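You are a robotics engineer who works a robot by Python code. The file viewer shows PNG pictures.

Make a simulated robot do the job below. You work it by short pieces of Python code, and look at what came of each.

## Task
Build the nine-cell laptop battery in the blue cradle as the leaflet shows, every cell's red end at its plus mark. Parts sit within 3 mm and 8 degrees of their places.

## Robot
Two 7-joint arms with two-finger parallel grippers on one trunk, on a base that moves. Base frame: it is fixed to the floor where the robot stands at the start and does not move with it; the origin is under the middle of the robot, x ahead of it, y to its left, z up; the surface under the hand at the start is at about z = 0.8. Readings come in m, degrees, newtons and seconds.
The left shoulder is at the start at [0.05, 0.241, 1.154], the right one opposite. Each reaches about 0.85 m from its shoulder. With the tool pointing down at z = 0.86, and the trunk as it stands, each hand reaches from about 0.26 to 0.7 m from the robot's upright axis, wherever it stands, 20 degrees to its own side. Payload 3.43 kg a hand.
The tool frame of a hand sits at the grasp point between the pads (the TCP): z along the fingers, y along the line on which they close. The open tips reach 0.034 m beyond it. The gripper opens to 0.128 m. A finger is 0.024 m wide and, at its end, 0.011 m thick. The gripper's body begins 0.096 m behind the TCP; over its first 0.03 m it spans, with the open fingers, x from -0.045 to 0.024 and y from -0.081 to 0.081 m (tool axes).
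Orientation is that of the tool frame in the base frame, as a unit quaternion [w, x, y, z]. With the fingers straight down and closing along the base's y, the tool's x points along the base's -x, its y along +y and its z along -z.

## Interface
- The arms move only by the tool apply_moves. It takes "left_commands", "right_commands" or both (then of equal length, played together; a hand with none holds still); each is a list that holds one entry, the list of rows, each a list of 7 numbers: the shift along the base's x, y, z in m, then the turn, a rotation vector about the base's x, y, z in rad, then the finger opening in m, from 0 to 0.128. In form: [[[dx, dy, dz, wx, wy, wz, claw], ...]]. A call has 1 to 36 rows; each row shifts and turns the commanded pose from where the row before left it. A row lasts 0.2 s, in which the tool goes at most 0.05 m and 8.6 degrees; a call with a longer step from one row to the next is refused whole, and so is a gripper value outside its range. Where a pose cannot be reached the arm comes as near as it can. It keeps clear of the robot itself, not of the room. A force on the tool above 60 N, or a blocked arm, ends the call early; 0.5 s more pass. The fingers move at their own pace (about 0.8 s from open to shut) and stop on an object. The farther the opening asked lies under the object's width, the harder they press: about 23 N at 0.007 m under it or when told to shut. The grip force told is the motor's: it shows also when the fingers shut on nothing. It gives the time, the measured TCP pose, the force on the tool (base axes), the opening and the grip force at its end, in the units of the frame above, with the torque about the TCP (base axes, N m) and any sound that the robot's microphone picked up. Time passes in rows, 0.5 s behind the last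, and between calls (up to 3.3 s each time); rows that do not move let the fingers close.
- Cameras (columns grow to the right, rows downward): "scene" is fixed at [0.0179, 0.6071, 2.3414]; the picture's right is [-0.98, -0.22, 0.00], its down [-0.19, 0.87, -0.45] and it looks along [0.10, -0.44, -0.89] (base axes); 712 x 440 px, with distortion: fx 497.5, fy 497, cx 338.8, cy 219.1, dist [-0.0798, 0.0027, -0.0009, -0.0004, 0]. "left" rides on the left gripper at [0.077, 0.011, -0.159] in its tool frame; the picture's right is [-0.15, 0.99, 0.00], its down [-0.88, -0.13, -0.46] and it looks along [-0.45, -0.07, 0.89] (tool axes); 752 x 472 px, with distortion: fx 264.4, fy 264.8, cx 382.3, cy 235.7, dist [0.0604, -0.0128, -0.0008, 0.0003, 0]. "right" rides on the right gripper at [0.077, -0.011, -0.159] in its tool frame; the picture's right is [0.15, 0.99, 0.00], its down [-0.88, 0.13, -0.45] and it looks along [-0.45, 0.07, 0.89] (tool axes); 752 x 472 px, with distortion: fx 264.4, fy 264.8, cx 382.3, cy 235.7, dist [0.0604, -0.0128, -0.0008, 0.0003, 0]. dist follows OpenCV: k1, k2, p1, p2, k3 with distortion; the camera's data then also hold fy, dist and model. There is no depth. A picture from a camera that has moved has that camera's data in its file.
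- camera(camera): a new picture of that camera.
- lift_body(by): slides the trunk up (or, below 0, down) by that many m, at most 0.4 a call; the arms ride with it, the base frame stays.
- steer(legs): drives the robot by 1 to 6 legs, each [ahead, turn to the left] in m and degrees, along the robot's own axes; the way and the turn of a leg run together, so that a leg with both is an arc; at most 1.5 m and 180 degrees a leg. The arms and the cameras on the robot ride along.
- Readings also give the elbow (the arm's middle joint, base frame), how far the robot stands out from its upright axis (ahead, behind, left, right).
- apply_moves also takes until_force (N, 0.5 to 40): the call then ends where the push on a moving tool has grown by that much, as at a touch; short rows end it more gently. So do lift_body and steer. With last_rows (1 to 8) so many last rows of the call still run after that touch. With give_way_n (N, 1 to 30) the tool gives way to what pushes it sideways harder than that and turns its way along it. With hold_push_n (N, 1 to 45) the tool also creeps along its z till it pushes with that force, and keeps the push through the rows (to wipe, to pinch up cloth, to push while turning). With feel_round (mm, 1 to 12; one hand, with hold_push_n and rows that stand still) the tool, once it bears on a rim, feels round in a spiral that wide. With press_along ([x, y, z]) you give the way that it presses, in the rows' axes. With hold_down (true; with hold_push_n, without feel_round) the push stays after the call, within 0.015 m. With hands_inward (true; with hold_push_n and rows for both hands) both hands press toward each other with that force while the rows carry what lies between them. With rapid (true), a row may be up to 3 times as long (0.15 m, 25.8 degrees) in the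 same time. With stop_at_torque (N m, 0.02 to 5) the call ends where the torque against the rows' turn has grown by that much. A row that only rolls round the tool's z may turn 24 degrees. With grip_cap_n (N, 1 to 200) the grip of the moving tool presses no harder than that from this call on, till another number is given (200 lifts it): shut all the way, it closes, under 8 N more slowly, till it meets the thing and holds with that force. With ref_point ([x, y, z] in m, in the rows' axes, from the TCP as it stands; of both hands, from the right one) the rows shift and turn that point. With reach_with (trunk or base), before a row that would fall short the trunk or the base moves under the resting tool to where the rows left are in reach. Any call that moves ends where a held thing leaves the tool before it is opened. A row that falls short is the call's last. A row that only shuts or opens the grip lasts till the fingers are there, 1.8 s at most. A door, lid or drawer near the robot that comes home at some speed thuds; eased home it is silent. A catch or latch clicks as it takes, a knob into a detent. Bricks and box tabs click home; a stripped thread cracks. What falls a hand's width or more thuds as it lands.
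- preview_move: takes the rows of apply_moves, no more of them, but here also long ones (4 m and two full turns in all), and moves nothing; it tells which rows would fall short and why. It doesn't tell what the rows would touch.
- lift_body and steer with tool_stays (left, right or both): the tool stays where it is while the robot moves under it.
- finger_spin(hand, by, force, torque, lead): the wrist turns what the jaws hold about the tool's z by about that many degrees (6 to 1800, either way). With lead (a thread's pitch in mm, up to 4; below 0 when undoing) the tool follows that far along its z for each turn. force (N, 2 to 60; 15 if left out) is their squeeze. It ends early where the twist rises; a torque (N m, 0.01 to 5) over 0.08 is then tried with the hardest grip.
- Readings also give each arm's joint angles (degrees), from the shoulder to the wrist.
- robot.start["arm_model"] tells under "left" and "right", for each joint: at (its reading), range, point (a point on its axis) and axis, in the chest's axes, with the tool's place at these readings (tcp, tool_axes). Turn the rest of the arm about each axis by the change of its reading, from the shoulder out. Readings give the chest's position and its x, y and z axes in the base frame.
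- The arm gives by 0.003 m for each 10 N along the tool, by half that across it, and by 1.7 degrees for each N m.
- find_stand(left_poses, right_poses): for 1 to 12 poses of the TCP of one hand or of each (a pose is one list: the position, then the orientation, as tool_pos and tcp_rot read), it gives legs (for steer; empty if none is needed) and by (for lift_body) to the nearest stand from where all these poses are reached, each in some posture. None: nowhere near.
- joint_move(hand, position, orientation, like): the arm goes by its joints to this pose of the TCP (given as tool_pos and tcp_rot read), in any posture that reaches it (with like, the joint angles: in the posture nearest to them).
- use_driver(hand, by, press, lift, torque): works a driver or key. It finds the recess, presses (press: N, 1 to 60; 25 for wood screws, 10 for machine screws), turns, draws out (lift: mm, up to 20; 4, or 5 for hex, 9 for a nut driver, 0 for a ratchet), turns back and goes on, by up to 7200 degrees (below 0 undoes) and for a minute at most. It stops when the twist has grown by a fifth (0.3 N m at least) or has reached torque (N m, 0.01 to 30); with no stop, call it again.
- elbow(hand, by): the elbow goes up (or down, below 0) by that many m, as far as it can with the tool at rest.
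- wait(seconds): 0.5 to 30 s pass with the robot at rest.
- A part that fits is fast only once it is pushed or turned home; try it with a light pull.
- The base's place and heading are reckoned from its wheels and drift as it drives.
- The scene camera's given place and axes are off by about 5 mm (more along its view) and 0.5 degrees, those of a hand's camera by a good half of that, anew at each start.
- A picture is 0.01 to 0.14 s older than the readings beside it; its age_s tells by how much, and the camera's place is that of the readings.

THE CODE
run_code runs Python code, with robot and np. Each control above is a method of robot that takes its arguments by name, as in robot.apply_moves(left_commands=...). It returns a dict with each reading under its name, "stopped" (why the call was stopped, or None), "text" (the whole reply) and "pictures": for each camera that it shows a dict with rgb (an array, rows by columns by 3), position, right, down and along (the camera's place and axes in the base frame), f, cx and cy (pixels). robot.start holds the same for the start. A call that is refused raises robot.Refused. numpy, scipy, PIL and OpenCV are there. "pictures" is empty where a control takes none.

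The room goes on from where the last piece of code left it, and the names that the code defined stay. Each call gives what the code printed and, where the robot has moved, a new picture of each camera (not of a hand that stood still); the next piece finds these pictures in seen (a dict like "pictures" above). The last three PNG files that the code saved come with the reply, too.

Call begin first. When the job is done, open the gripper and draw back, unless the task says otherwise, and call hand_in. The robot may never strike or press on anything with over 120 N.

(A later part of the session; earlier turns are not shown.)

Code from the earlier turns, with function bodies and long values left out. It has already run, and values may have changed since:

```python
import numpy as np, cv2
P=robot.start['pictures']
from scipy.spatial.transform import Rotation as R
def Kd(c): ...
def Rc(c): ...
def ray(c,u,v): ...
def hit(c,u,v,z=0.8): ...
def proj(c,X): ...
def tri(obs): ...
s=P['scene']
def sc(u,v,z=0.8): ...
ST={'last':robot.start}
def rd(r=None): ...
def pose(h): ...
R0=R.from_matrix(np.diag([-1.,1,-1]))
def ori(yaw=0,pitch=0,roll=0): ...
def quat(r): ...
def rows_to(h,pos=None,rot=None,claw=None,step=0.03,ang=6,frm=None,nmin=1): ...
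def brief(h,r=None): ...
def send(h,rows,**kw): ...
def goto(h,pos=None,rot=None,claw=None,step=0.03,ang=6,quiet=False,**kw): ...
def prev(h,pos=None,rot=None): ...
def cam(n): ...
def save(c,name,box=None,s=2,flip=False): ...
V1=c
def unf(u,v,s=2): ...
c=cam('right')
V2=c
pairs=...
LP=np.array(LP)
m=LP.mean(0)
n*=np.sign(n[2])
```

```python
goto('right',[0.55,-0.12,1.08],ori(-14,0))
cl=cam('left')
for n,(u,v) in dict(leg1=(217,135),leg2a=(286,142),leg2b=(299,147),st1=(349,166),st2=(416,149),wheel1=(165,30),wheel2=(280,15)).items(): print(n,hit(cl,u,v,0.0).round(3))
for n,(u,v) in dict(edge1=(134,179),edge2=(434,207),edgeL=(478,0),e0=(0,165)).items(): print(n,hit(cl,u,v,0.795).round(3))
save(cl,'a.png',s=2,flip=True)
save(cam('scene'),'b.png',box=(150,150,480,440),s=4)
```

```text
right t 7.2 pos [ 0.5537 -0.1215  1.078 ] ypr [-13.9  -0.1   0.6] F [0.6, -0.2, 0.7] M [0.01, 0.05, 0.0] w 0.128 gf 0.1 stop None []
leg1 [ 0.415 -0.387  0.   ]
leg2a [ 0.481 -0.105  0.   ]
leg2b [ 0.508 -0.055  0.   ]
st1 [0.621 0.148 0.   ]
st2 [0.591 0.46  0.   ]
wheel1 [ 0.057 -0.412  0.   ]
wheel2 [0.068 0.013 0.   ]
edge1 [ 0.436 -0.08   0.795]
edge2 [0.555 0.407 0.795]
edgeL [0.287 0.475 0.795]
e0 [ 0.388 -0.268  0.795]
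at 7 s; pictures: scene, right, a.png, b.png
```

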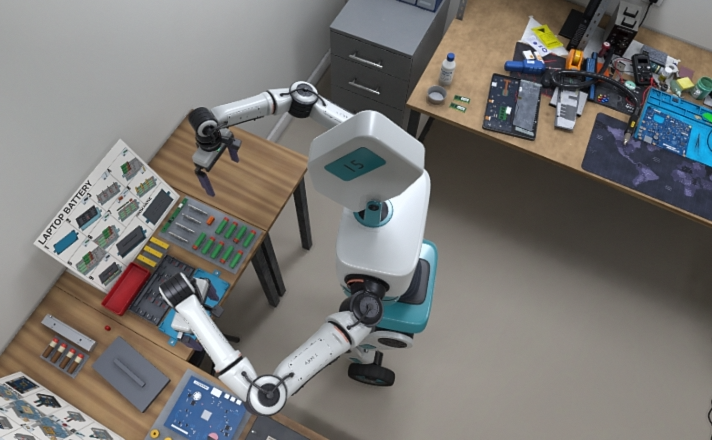

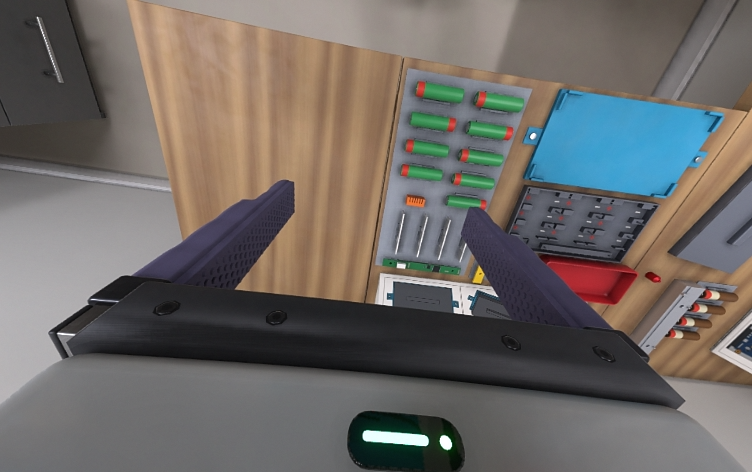

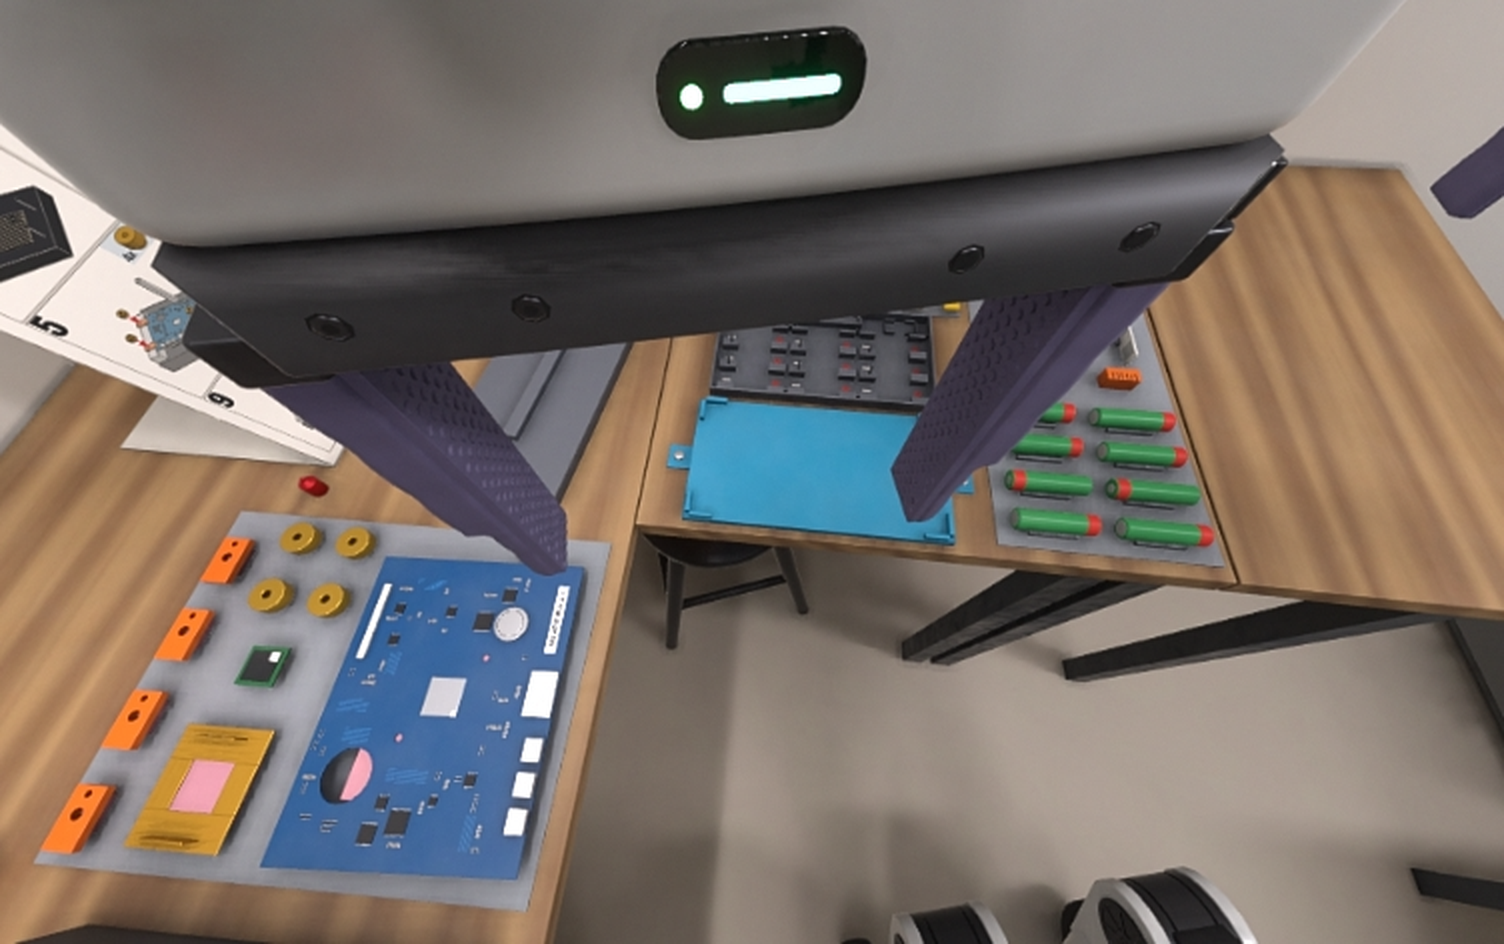

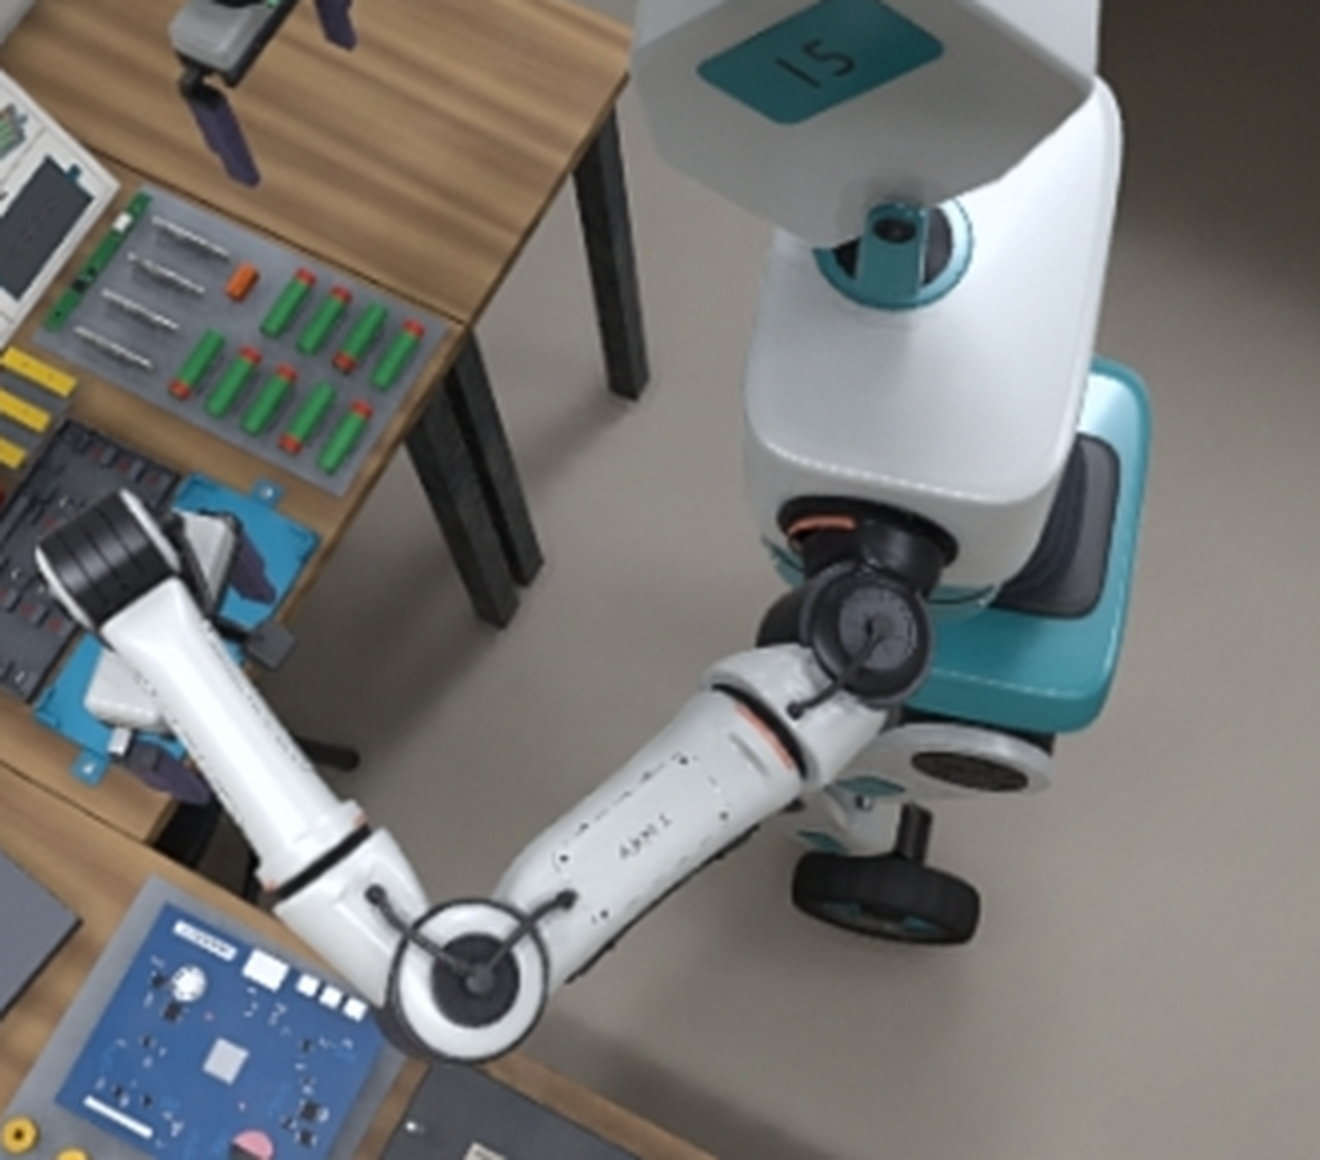

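```python
TH=-13.8
U=np.array([np.cos(np.radians(TH)),np.sin(np.radians(TH)),0]);V=np.array([-U[1],U[0],0]);Z=np.array([0,0,1.])
def W(u,v,z): return U*u+V*v+Z*z
def T(p): p=np.array(p); return np.array([p@U,p@V,p[2]])
cr=seen['right']
for n,(u,v) in dict(cell1=(440,93),cell2=(502,101),cell9=(467,201),orange=(415,201),strip1=(400,233),board=(420,267),shell=(580,222),crad=(620,142)).items(): print(n,T(hit(cr,u,v,0.805)).round(3))
print('lid',T(hit(s,132,373,0.81)).round(3), 'bars',T(hit(s,152,253,0.81)).round(3))
ps=[[*W(.47,.07,.84),*quat(ori(TH+90))],[*W(.47,.07,.84),*quat(ori(TH-90))],[*W(.75,.12,.84),*quat(ori(TH-90))],[*W(.74,.27,.84),*quat(ori(TH))],[*W(.51,.37,.84),*quat(ori(TH))],[*W(.52,.64,.84),*quat(ori(TH))],[*W(.68,.05,.84),*quat(ori(TH))],[*W(.75,.12,.95),*quat(ori(TH-90))]]
o=robot.find_stand(left_poses=[list(map(float,p)) for p in ps]); print(o['text'])
print('other leaflet',hit(cl,583,241,0.8))
```

```text
cell1 [0.472 0.086 0.805]
cell2 [0.47  0.177 0.805]
cell9 [0.622 0.173 0.805]
orange [0.635 0.084 0.805]
strip1 [0.699 0.07  0.805]
board [0.767 0.121 0.805]
shell [0.634 0.378 0.805]
crad [0.501 0.371 0.805]
lid [0.55  0.644 0.81 ] bars [0.728 0.288 0.81 ]
legs: [[0.0, -26.6], [0.1677, 0.0], [0.0, -3.4]]
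by: 0.0
other leaflet [0.65967509 0.66950154 0.8       ]
at 7 s; pictures: scene
```

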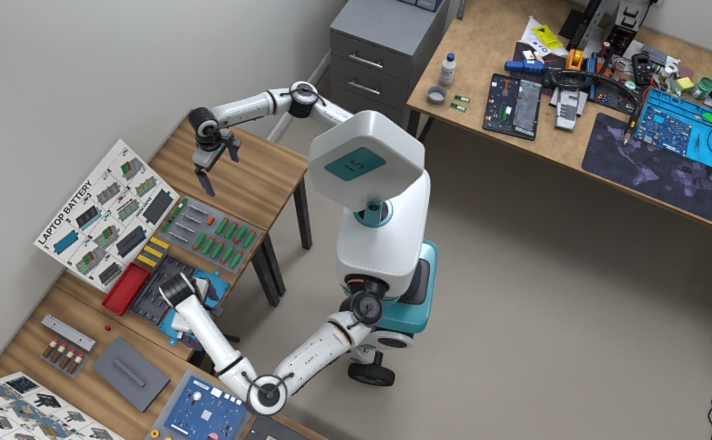

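```python
from scipy.optimize import least_squares
AM=robot.start['arm_model']
def fk(h,q):
    m=AM[h]; Rm=np.eye(3); t=np.zeros(3); pts=[]
    for i in range(7):
        a=np.array(m['axis'][i]); a=a/np.linalg.norm(a); p=np.array(m['point'][i])
        pts.append(Rm@p+t)
        Ri=R.from_rotvec(a*np.radians(q[i]-m['at'][i])).as_matrix()
        t=Rm@(p-Ri@p)+t; Rm=Rm@Ri
    return Rm@np.array(m['tcp'])+t, Rm@np.array(m['tool_axes']).T, pts
def ik(h,p,Rt,q0=None,mg=6):
    m=AM[h]; rg=np.array(m['range']); lo=rg[:,0]+mg; hi=rg[:,1]-mg; lo[1]=-5
    q0=np.clip(m['at'] if q0 is None else q0,lo+.1,hi-.1)
    def f(q):
        a,b,_=fk(h,q); return np.r_[(a-p)*10,(b[:,2]-Rt[:,2]),1e-4*(q-q0)]
    r=least_squares(f,q0,bounds=(lo,hi),max_nfev=60)
    return r.x,np.linalg.norm(r.fun[:6])
tg={'cellNR':(.47,.085),'cellNL':(.47,.18),'board':(.77,.12),'strip':(.70,.07),'bars':(.73,.32),'crNR':(.46,.29),'crNL':(.46,.45),'crFR':(.56,.28),'lid':(.55,.645),'shell':(.64,.38)}
import itertools
for su,sv,ps_ in [(.13,.12,0),(.15,.08,-5),(.15,.04,-10),(.13,.02,-15),(.164,-.037,-16),(.14,0,-10),(.16,0,-5),(.17,0,0)]:
    Rz=R.from_euler('z',-ps_,degrees=True).as_matrix(); out=[]
    for n,(u,v) in tg.items():
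        for z in (0.835,0.93):
            p=Rz@np.array([u-su,v-sv,z-1.1535]); q,e=ik('left',p,R0.as_matrix())
            if e>0.01: out.append((n,z,round(e,2)))
            elif z==0.835 and n in('board','crNR','cellNR'): out.append((n,q.round()[:6].tolist()))
    print(su,sv,ps_,out)
```

```text
0.13 0.12 0 [('cellNR', [78.0, 8.0, -94.0, 104.0, -103.0, 88.0]), ('board', 0.835, np.float64(0.19)), ('board', 0.93, np.float64(0.17)), ('strip', 0.835, np.float64(0.11)), ('strip', 0.93, np.float64(0.09)), ('crNR', [76.0, 49.0, -92.0, 129.0, -106.0, 86.0])]
0.15 0.08 -5 [('cellNR', [77.0, 21.0, -94.0, 118.0, -105.0, 88.0]), ('board', [81.0, 4.0, -89.0, 39.0, -96.0, 84.0]), ('crNR', [74.0, 66.0, -94.0, 138.0, -107.0, 83.0]), ('crNR', 0.93, np.float64(0.06))]
0.15 0.04 -10 [('cellNR', [76.0, 34.0, -94.0, 128.0, -106.0, 88.0]), ('cellNL', 0.93, np.float64(0.04)), ('board', [80.0, 22.0, -88.0, 57.0, -97.0, 84.0]), ('crNR', 0.835, np.float64(0.09)), ('crNR', 0.93, np.float64(0.14))]
0.13 0.02 -15 [('cellNR', [75.0, 45.0, -93.0, 131.0, -107.0, 87.0]), ('cellNL', 0.835, np.float64(0.02)), ('cellNL', 0.93, np.float64(0.07)), ('board', [80.0, 31.0, -87.0, 60.0, -96.0, 84.0]), ('crNR', 0.835, np.float64(0.07)), ('crNR', 0.93, np.float64(0.12))]
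0.164 -0.037 -16 [('cellNR', 0.835, np.float64(0.11)), ('cellNR', 0.93, np.float64(0.16)), ('cellNL', 0.835, np.float64(0.19)), ('cellNL', 0.93, np.float64(0.25)), ('board', [79.0, 47.0, -87.0, 77.0, -96.0, 83.0]), ('crNR', 0.835, np.float64(0.12)), ('crNR', 0.93, np.float64(0.17))]
0.14 0 -10 [('cellNR', [76.0, 43.0, -93.0, 131.0, -107.0, 87.0]), ('cellNL', 0.93, np.float64(0.05)), ('board', [80.0, 26.0, -87.0, 57.0, -96.0, 84.0]), ('crNR', 0.835, np.float64(0.02)), ('crNR', 0.93, np.float64(0.07))]
0.16 0 -5 [('cellNR', [76.0, 37.0, -94.0, 130.0, -107.0, 88.0]), ('cellNL', 0.93, np.float64(0.04)), ('board', [80.0, 20.0, -88.0, 56.0, -97.0, 84.0]), ('crNR', 0.835, np.float64(0.03)), ('crNR', 0.93, np.float64(0.08))]
0.17 0 0 [('cellNR', [76.0, 31.0, -94.0, 127.0, -106.0, 88.0]), ('board', [81.0, 12.0, -88.0, 50.0, -97.0, 84.0]), ('crNR', [76.0, 78.0, -96.0, 138.0, -106.0, 79.0]), ('crNR', 0.93, np.float64(0.04))]
at 7 s; pictures: none, as the robot has not moved
```

```python
goto('right',[0.45,-0.2,1.08],ori(0,0))
goto('left',[0.42,0.28,1.08],ori(0,0))
o=robot.steer(legs=[[0,10],[0.147,0],[0,-28]]); ST['last']=o; print(o['text'])
```

```text
right t 8.7 pos [ 0.448  -0.1992  1.0809] ypr [-0.2 -0.2 -0.5] F [-0.6, 0.5, -0.6] M [-0.01, -0.03, -0.01] w 0.128 gf 0.0 stop None []
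left t 9.6 pos [0.4196 0.2789 1.0814] ypr [ 0.1  0.2 -0. ] F [-0.6, -0.5, -0.6] M [-0.02, -0.01, -0.02] w 0.1281 gf 0.1 stop None []
time: 13.3
left_tool_pos: [0.6331, 0.156, 1.0812]
left_tcp_rot: [0.0, 0.162, 0.987, 0.0]
left_wrist_force: [-0.2, -1.1, -0.4]
left_moment: [0.0, -0.02, 0.02]
left_gripper_width: 0.1281
left_finger_force: 0.0
left_joint angles: [111.4, 56.5, -86.9, 104.6, -72.7, 107.0, -128.9]
left_elbow: [0.5147, 0.4181, 1.2256]
right_tool_pos: [0.506, -0.3065, 1.0817]
right_tcp_rot: [-0.002, 0.166, 0.986, -0.002]
right_wrist_force: [0.2, -0.4, 0.1]
right_moment: [0.05, 0.02, -0.01]
right_gripper_width: 0.128
right_finger_force: 0.0
right_joint angles: [110.7, 41.9, -87.9, 97.5, -72.3, 103.8, -121.7]
right_elbow: [0.2718, -0.4732, 1.2402]
trunk travel left (down, up): [-0.326, 0.075]
robot x, y, heading: [0.1418, 0.0275, -18.7]
stands out: [0.495, 0.28, 0.552, 0.496]
chest position: [0.1462, 0.0263, 1.1542]
chest axes: [[0.947, -0.3212, -0.0001], [0.3212, 0.947, 0.0002], [0.0, -0.0002, 1.0]]
at 13 s; pictures: scene, right, left
```

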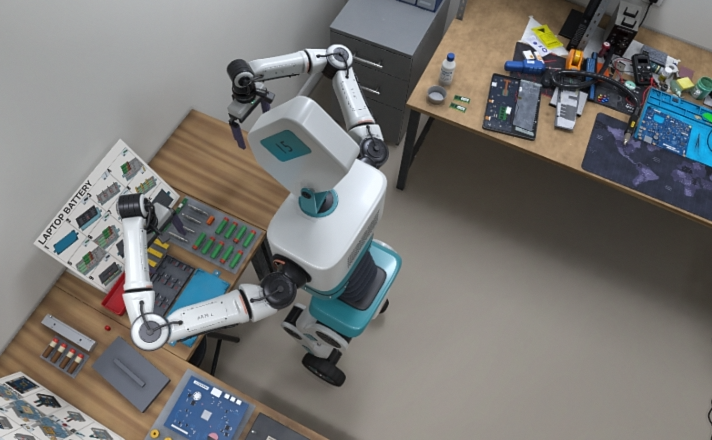

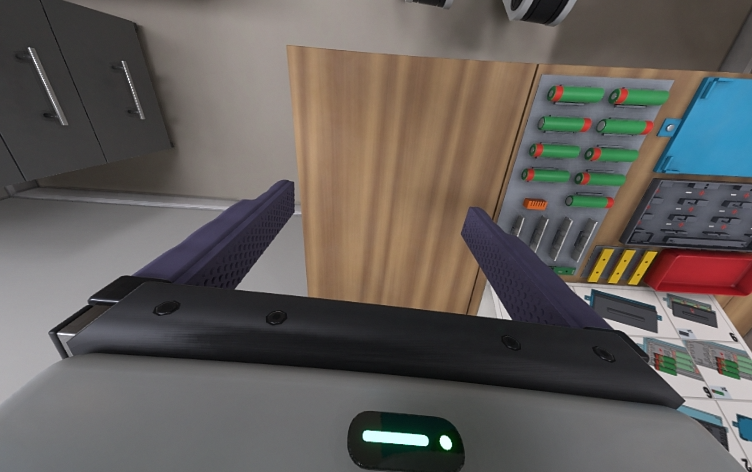

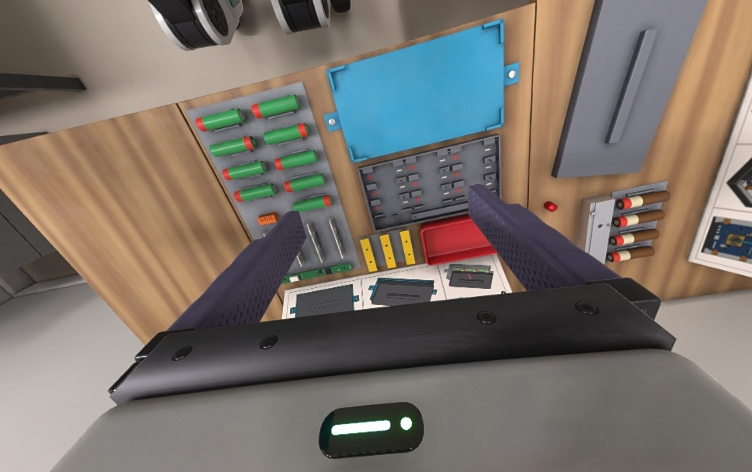

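```python
LM=np.array([0.92333411,0.03730473,0.93629915]);LN=np.array([-0.84653282,0.2384566,0.47594185])
def look_pose(h,X,dist,rot,off=17):
    cpos=np.array([0.077,0.011 if h=='left' else -0.011,-0.159])
    d=np.array([-np.sin(np.radians(off)),-0.04 if h=='left' else 0.04,np.cos(np.radians(off))])
    return np.array(X)-rot.apply(d)*dist-rot.apply(cpos)
def safe(h,pos,rot=None,**kw):
    rows=rows_to(h,pos,rot,step=0.05,ang=8)
    o=robot.preview_move(**{h+'_commands':[rows[:36]]})
    if 'every row is in reach' not in o['text']:
        print('NOT MOVED',o['text']); raise RuntimeError('reach')
    return goto(h,pos,rot,**kw)
LV=[]
for i,X in enumerate([(0.895,-0.055,0.905),(0.945,-0.06,0.985)]):
    X=np.array(X); X=X-LN*((X-LM)@LN)
    rot=ori(-15.7,45); p=look_pose('left',X,0.262,rot)
    tips=[p+rot.apply([a,b,0.034]) for a in(-.012,.012) for b in (-.075,.075)]
    print(p,[round((t-LM)@LN,3) for t in tips])
    if i==0: safe('left',p+LN*0.08,rot)
    safe('left',p,rot,step=0.02,until_force=5)
    c=cam('left'); LV.append(c); save(c,f'a{i}.png',box=(240,60,540,290),s=5,flip=True)
```

```text
[ 0.82187046 -0.03497781  0.97616867] [np.float64(0.052), np.float64(0.052), np.float64(0.058), np.float64(0.059)]
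left t 15.4 pos [ 0.7515 -0.0167  1.0151] ypr [-16.   44.9   0.4] F [-0.8, 0.3, -0.4] M [0.01, 0.01, -0.02] w 0.1281 gf 0.1 stop None []
left t 19.2 pos [ 0.825  -0.0344  0.9747] ypr [-15.7  45.   -0.2] F [-0.1, -0.8, -0.5] M [0.02, 0.0, 0.01] w 0.1281 gf 0.0 stop None []
[ 0.86726229 -0.03867976  1.0587595 ] [np.float64(0.052), np.float64(0.052), np.float64(0.058), np.float64(0.059)]
left t 23.4 pos [ 0.8638 -0.0398  1.0587] ypr [-15.7  45.   -0.2] F [-0.5, 0.6, 0.3] M [-0.05, 0.01, 0.03] w 0.1281 gf 0.1 stop None []
at 23 s; pictures: scene, left, a0.png, a1.png
```

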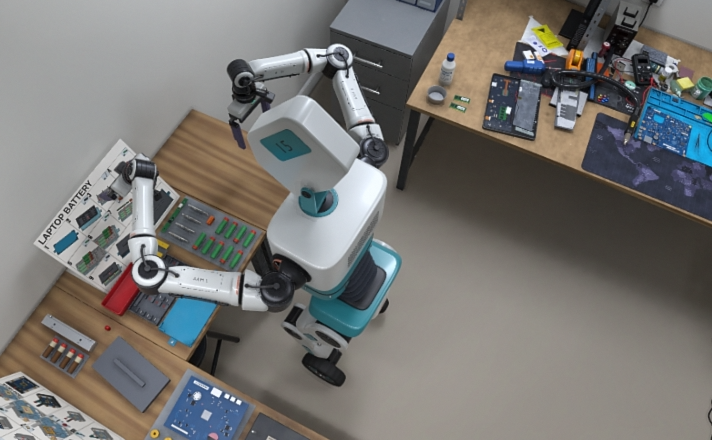

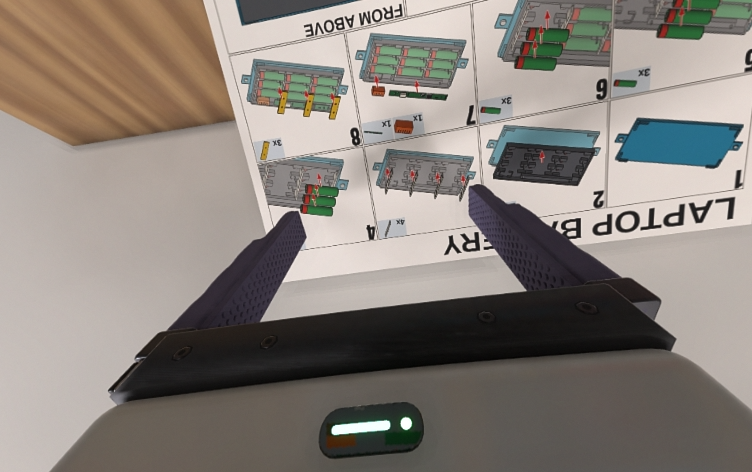

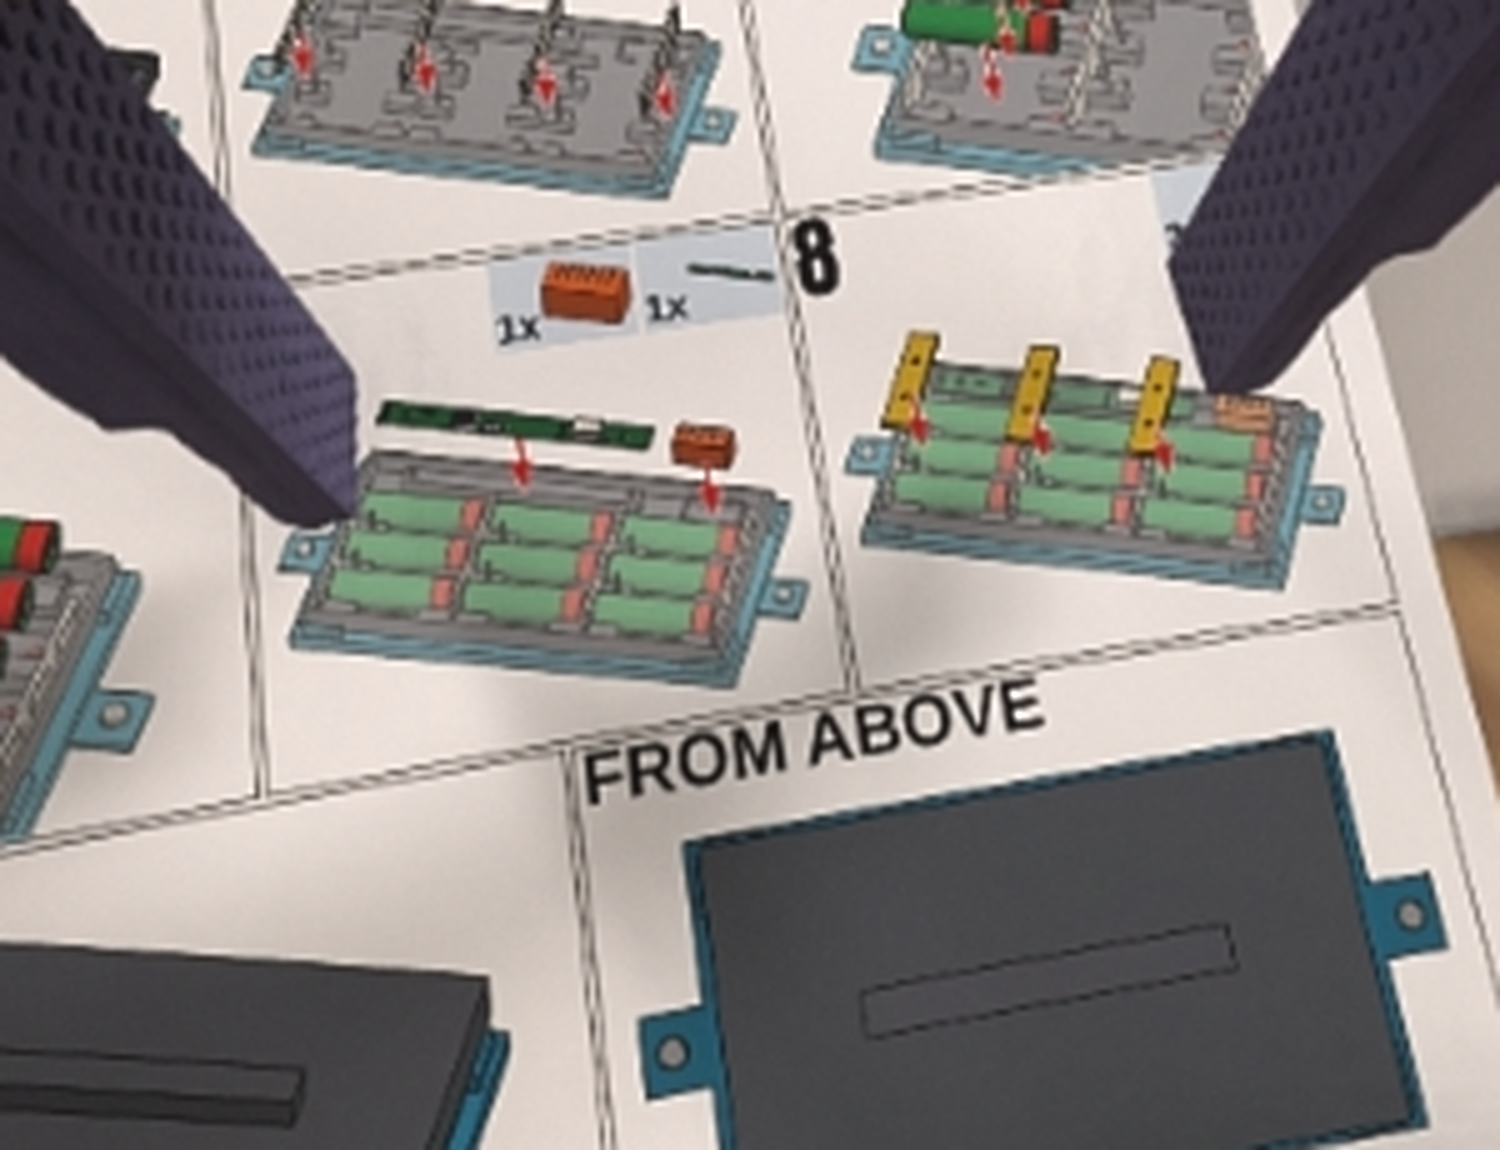

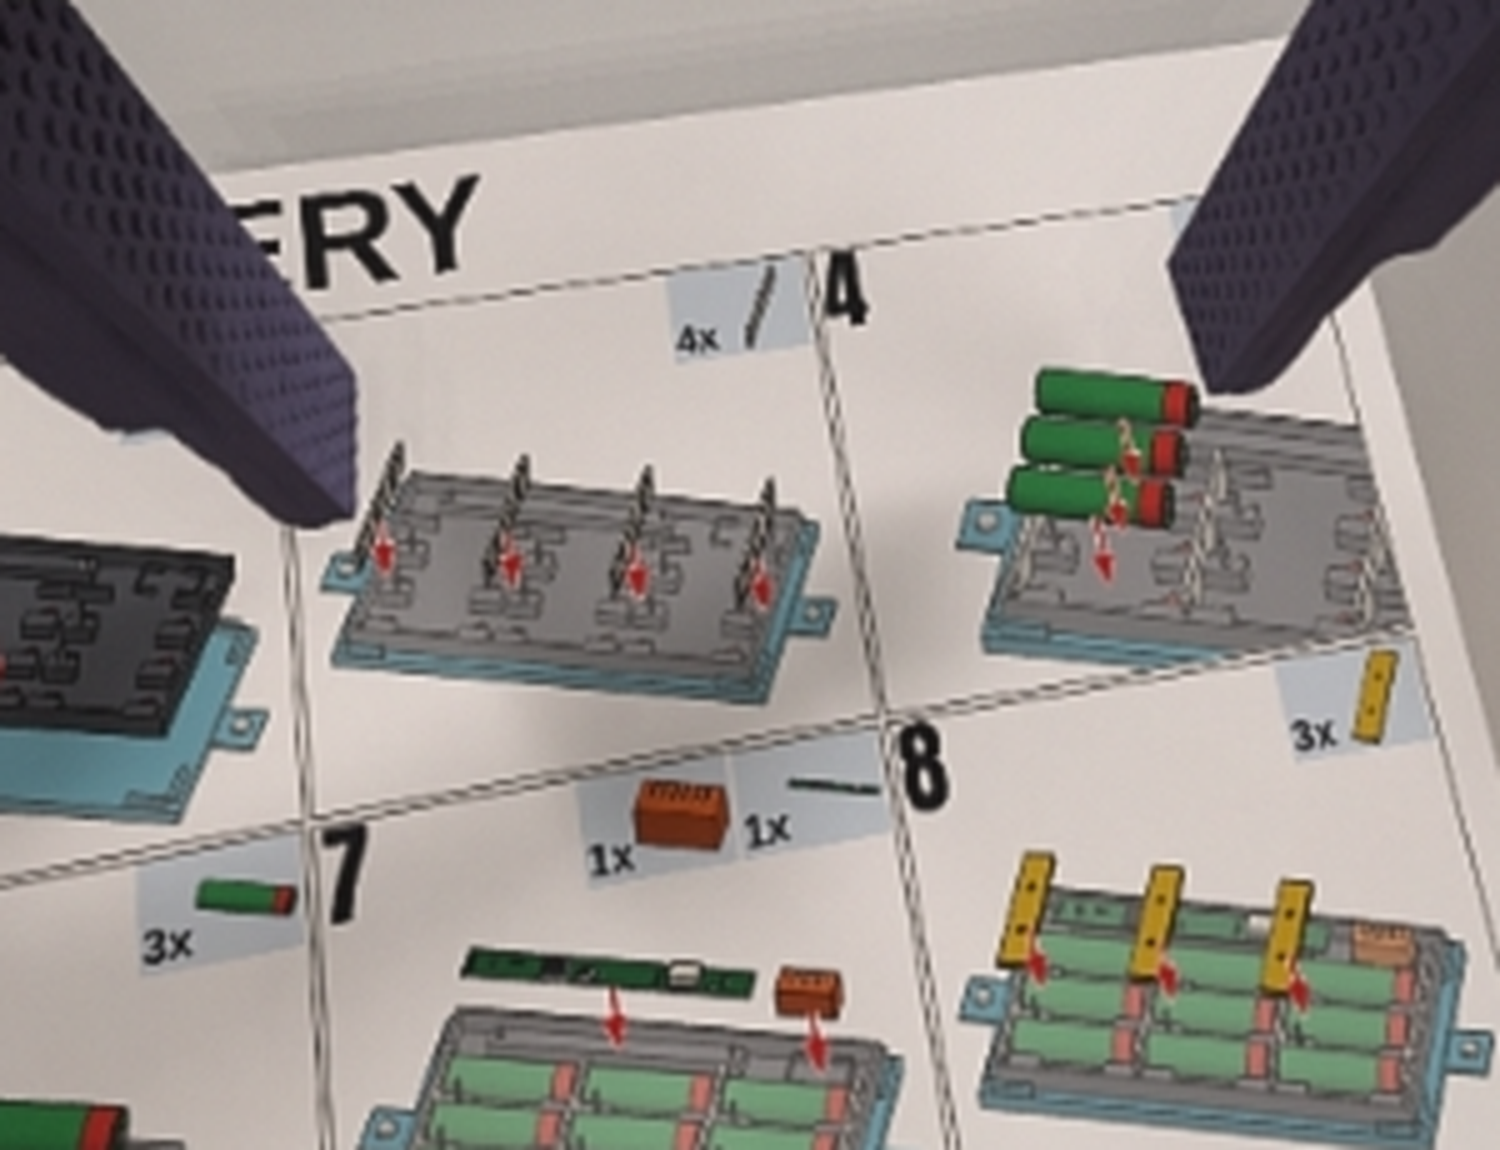

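```python
for i,X in enumerate([(0.97,0.13,0.97),(0.93,0.13,0.89)]):
    X=np.array(X); X=X-LN*((X-LM)@LN)
    rot=ori(-15.7,45); p=look_pose('left',X,0.262,rot)
    safe('left',p,rot,step=0.02)
    c=cam('left'); LV.append(c); save(c,f'a{i}.png',box=(210,20,570,290),s=4,flip=True)
```

```text
left t 25.8 pos [0.9098 0.1491 1.0341] ypr [-15.2  45.   -0.3] F [1.0, -0.1, 0.6] M [-0.02, -0.04, -0.01] w 0.1281 gf 0.0 stop None []
left t 27.2 pos [0.8625 0.1458 0.9602] ypr [-15.9  45.1   0.3] F [-0.2, 0.1, 0.6] M [0.0, 0.02, 0.0] w 0.1281 gf 0.0 stop None []
at 27 s; pictures: scene, left, a0.png, a1.png
```

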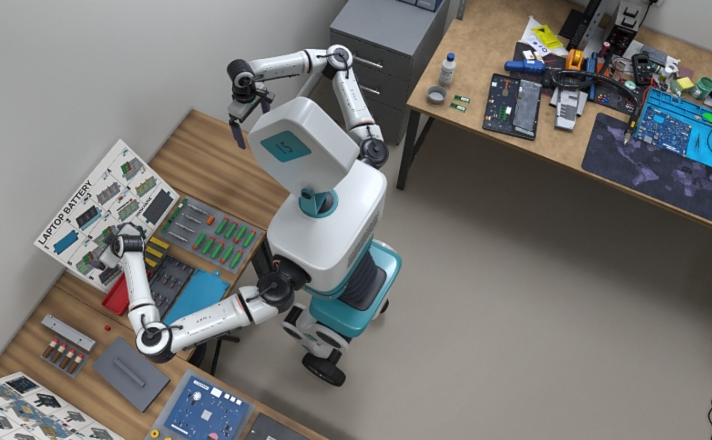

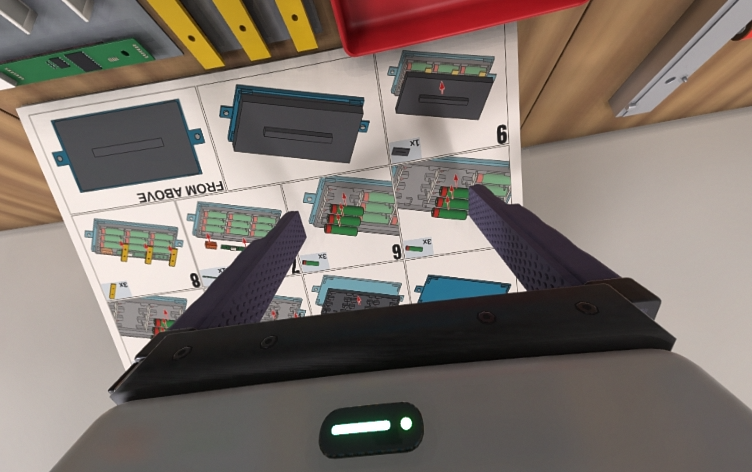

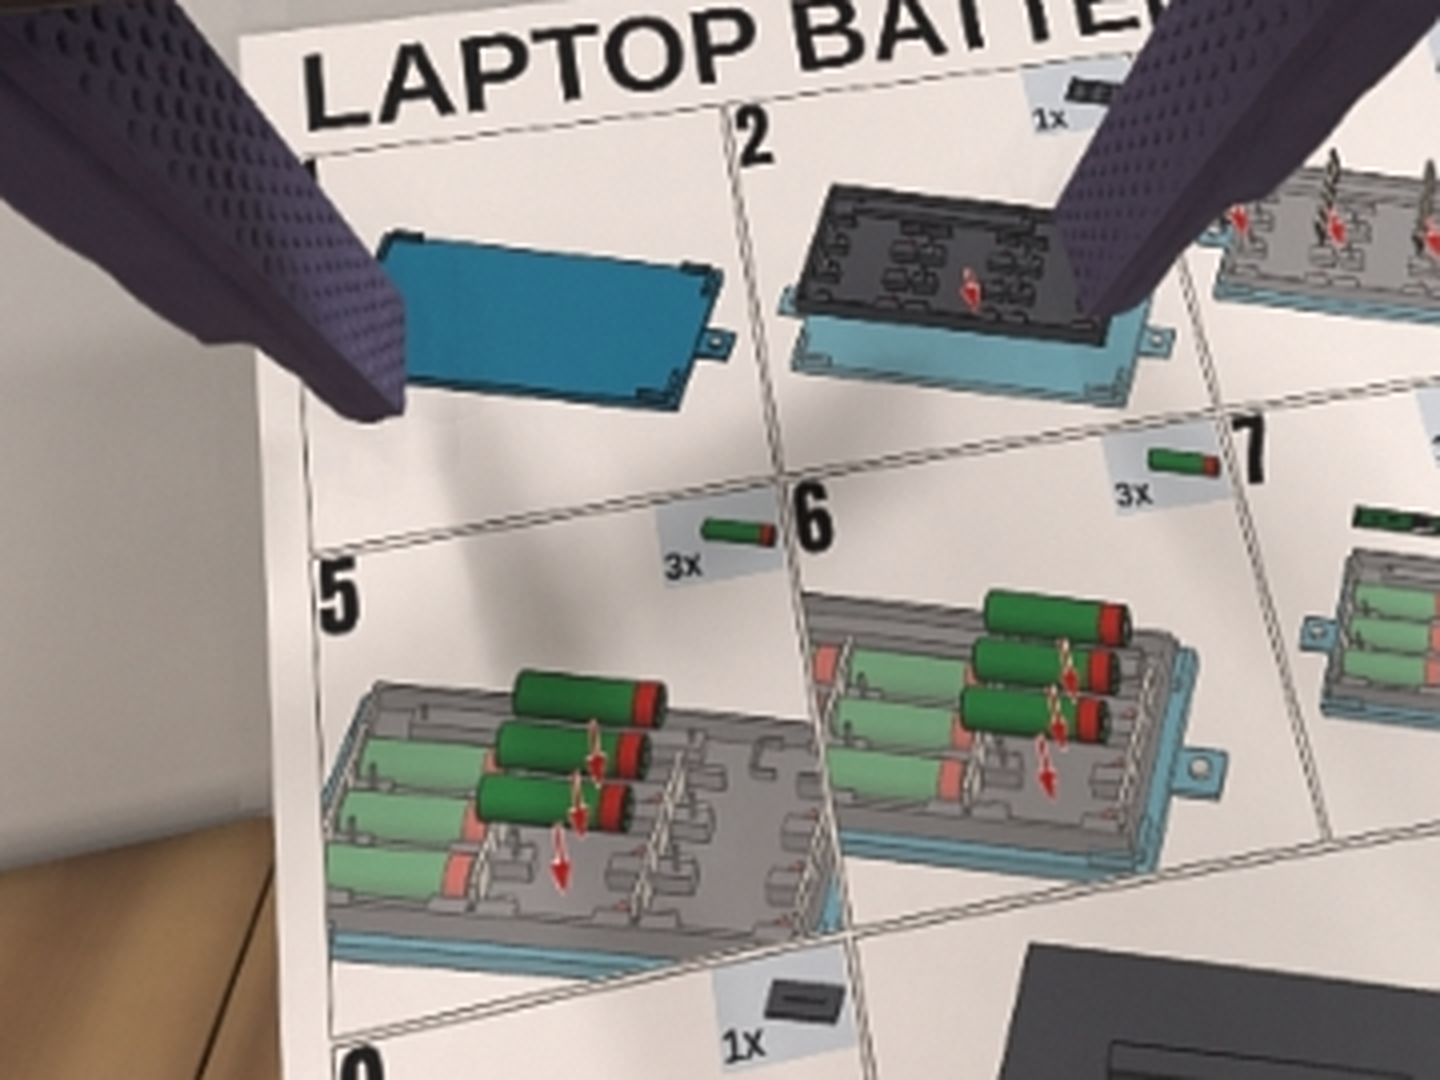

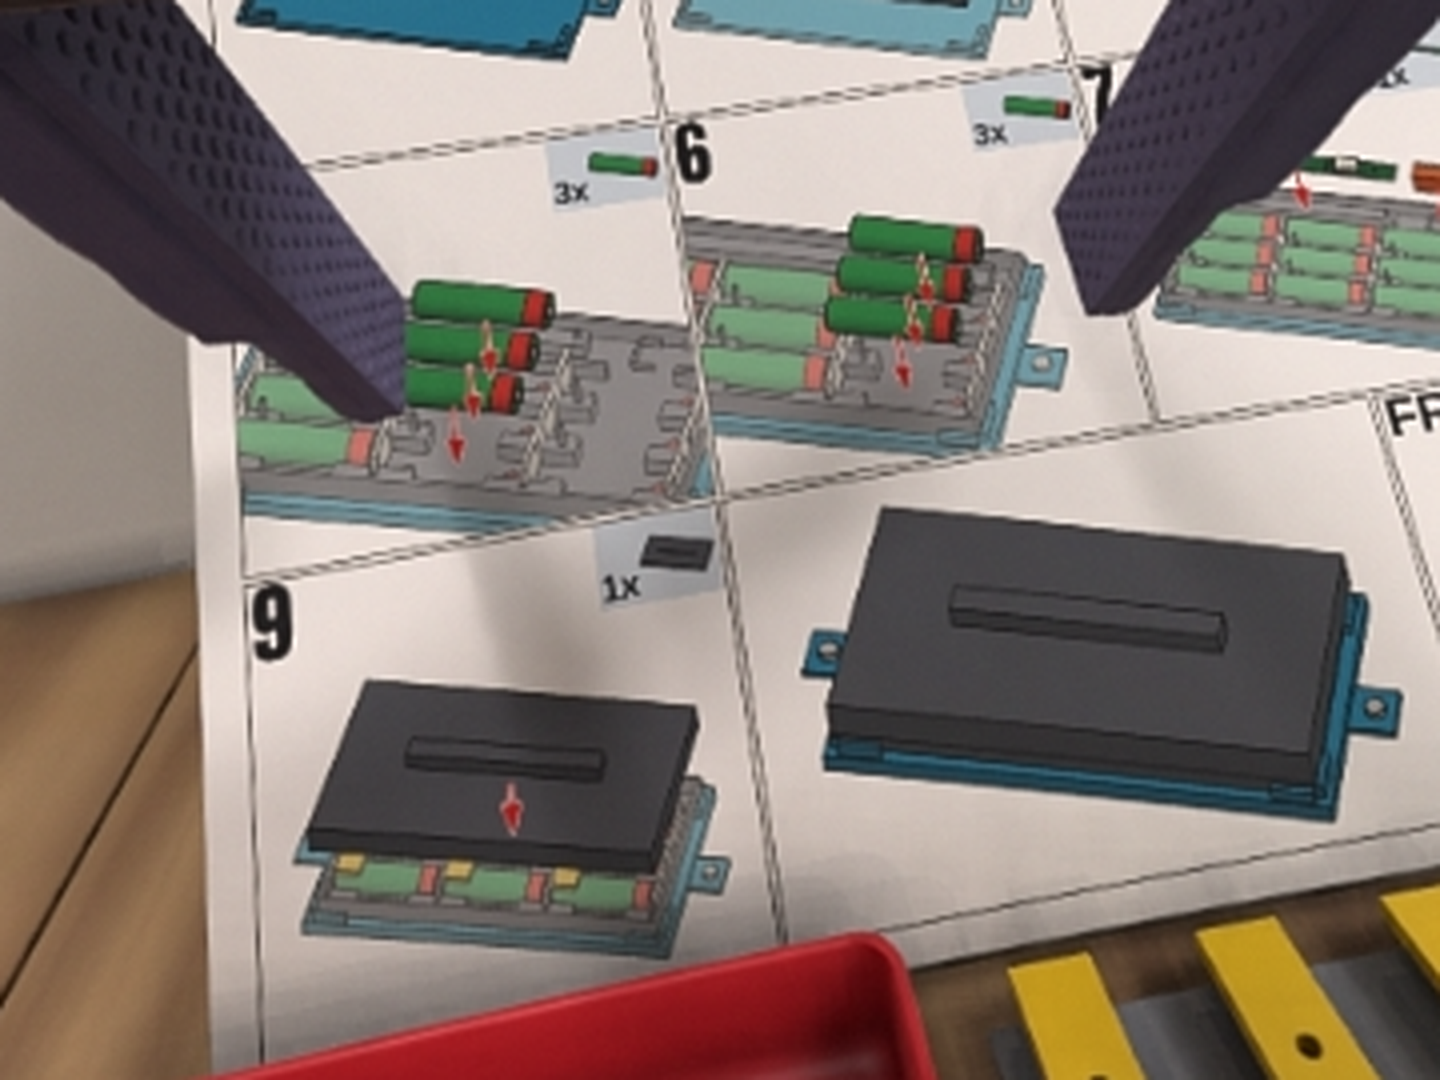

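```python
VS=[]
def snap(h='left',tag=None):
    robot.wait(seconds=0.5)
    o=robot.camera(camera=h); c=o['pictures'][h]
    if h+'_tool_pos' in o: ST['last']=o
    p,r=pose(h); c['tp']=p; c['tr']=r; c['tag']=tag; c['hand']=h; c['w']=ST['last'][h+'_gripper_width']; VS.append(c); return c
o=robot.camera(camera='left'); print(o.keys())
safe('left',W(0.72,0.36,1.0),ori(TH,20))
safe('left',W(0.66,0.38,0.885),ori(TH))
c=snap(); save(c,'a0.png',box=(180,20,600,290),s=3.6,flip=True)
safe('left',W(0.72,0.38,0.885),ori(TH))
c=snap(); save(c,'a1.png',box=(180,0,600,270),s=3.6,flip=True)
safe('left',W(0.58,0.38,0.885),ori(TH))
c=snap(); save(c,'a2.png',box=(180,0,600,270),s=3.6,flip=True)
```

```text
dict_keys(['stopped', 'text', 'taken', 'pictures'])
left t 28.7 pos [0.7837 0.1781 1.0003] ypr [-14.1  20.1   0.1] F [-0.3, 0.7, -0.2] M [0.03, 0.0, -0.02] w 0.1281 gf 0.1 stop None []
left t 30.3 pos [0.7315 0.211  0.884 ] ypr [-13.6  -0.    0.3] F [0.0, -0.2, -0.3] M [-0.02, 0.02, -0.02] w 0.1281 gf 0.1 stop None []
left t 31.7 pos [0.7911 0.2006 0.887 ] ypr [-13.9  -0.5  -0.4] F [0.7, 0.4, -0.2] M [-0.02, -0.03, 0.01] w 0.1281 gf 0.1 stop None []
left t 33.7 pos [0.6561 0.2281 0.8822] ypr [-13.3   0.7  -0. ] F [0.3, -0.9, -0.6] M [0.0, 0.0, 0.01] w 0.1281 gf 0.1 stop None []
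at 34 s; pictures: scene, left, a0.png, a1.png, a2.png
```

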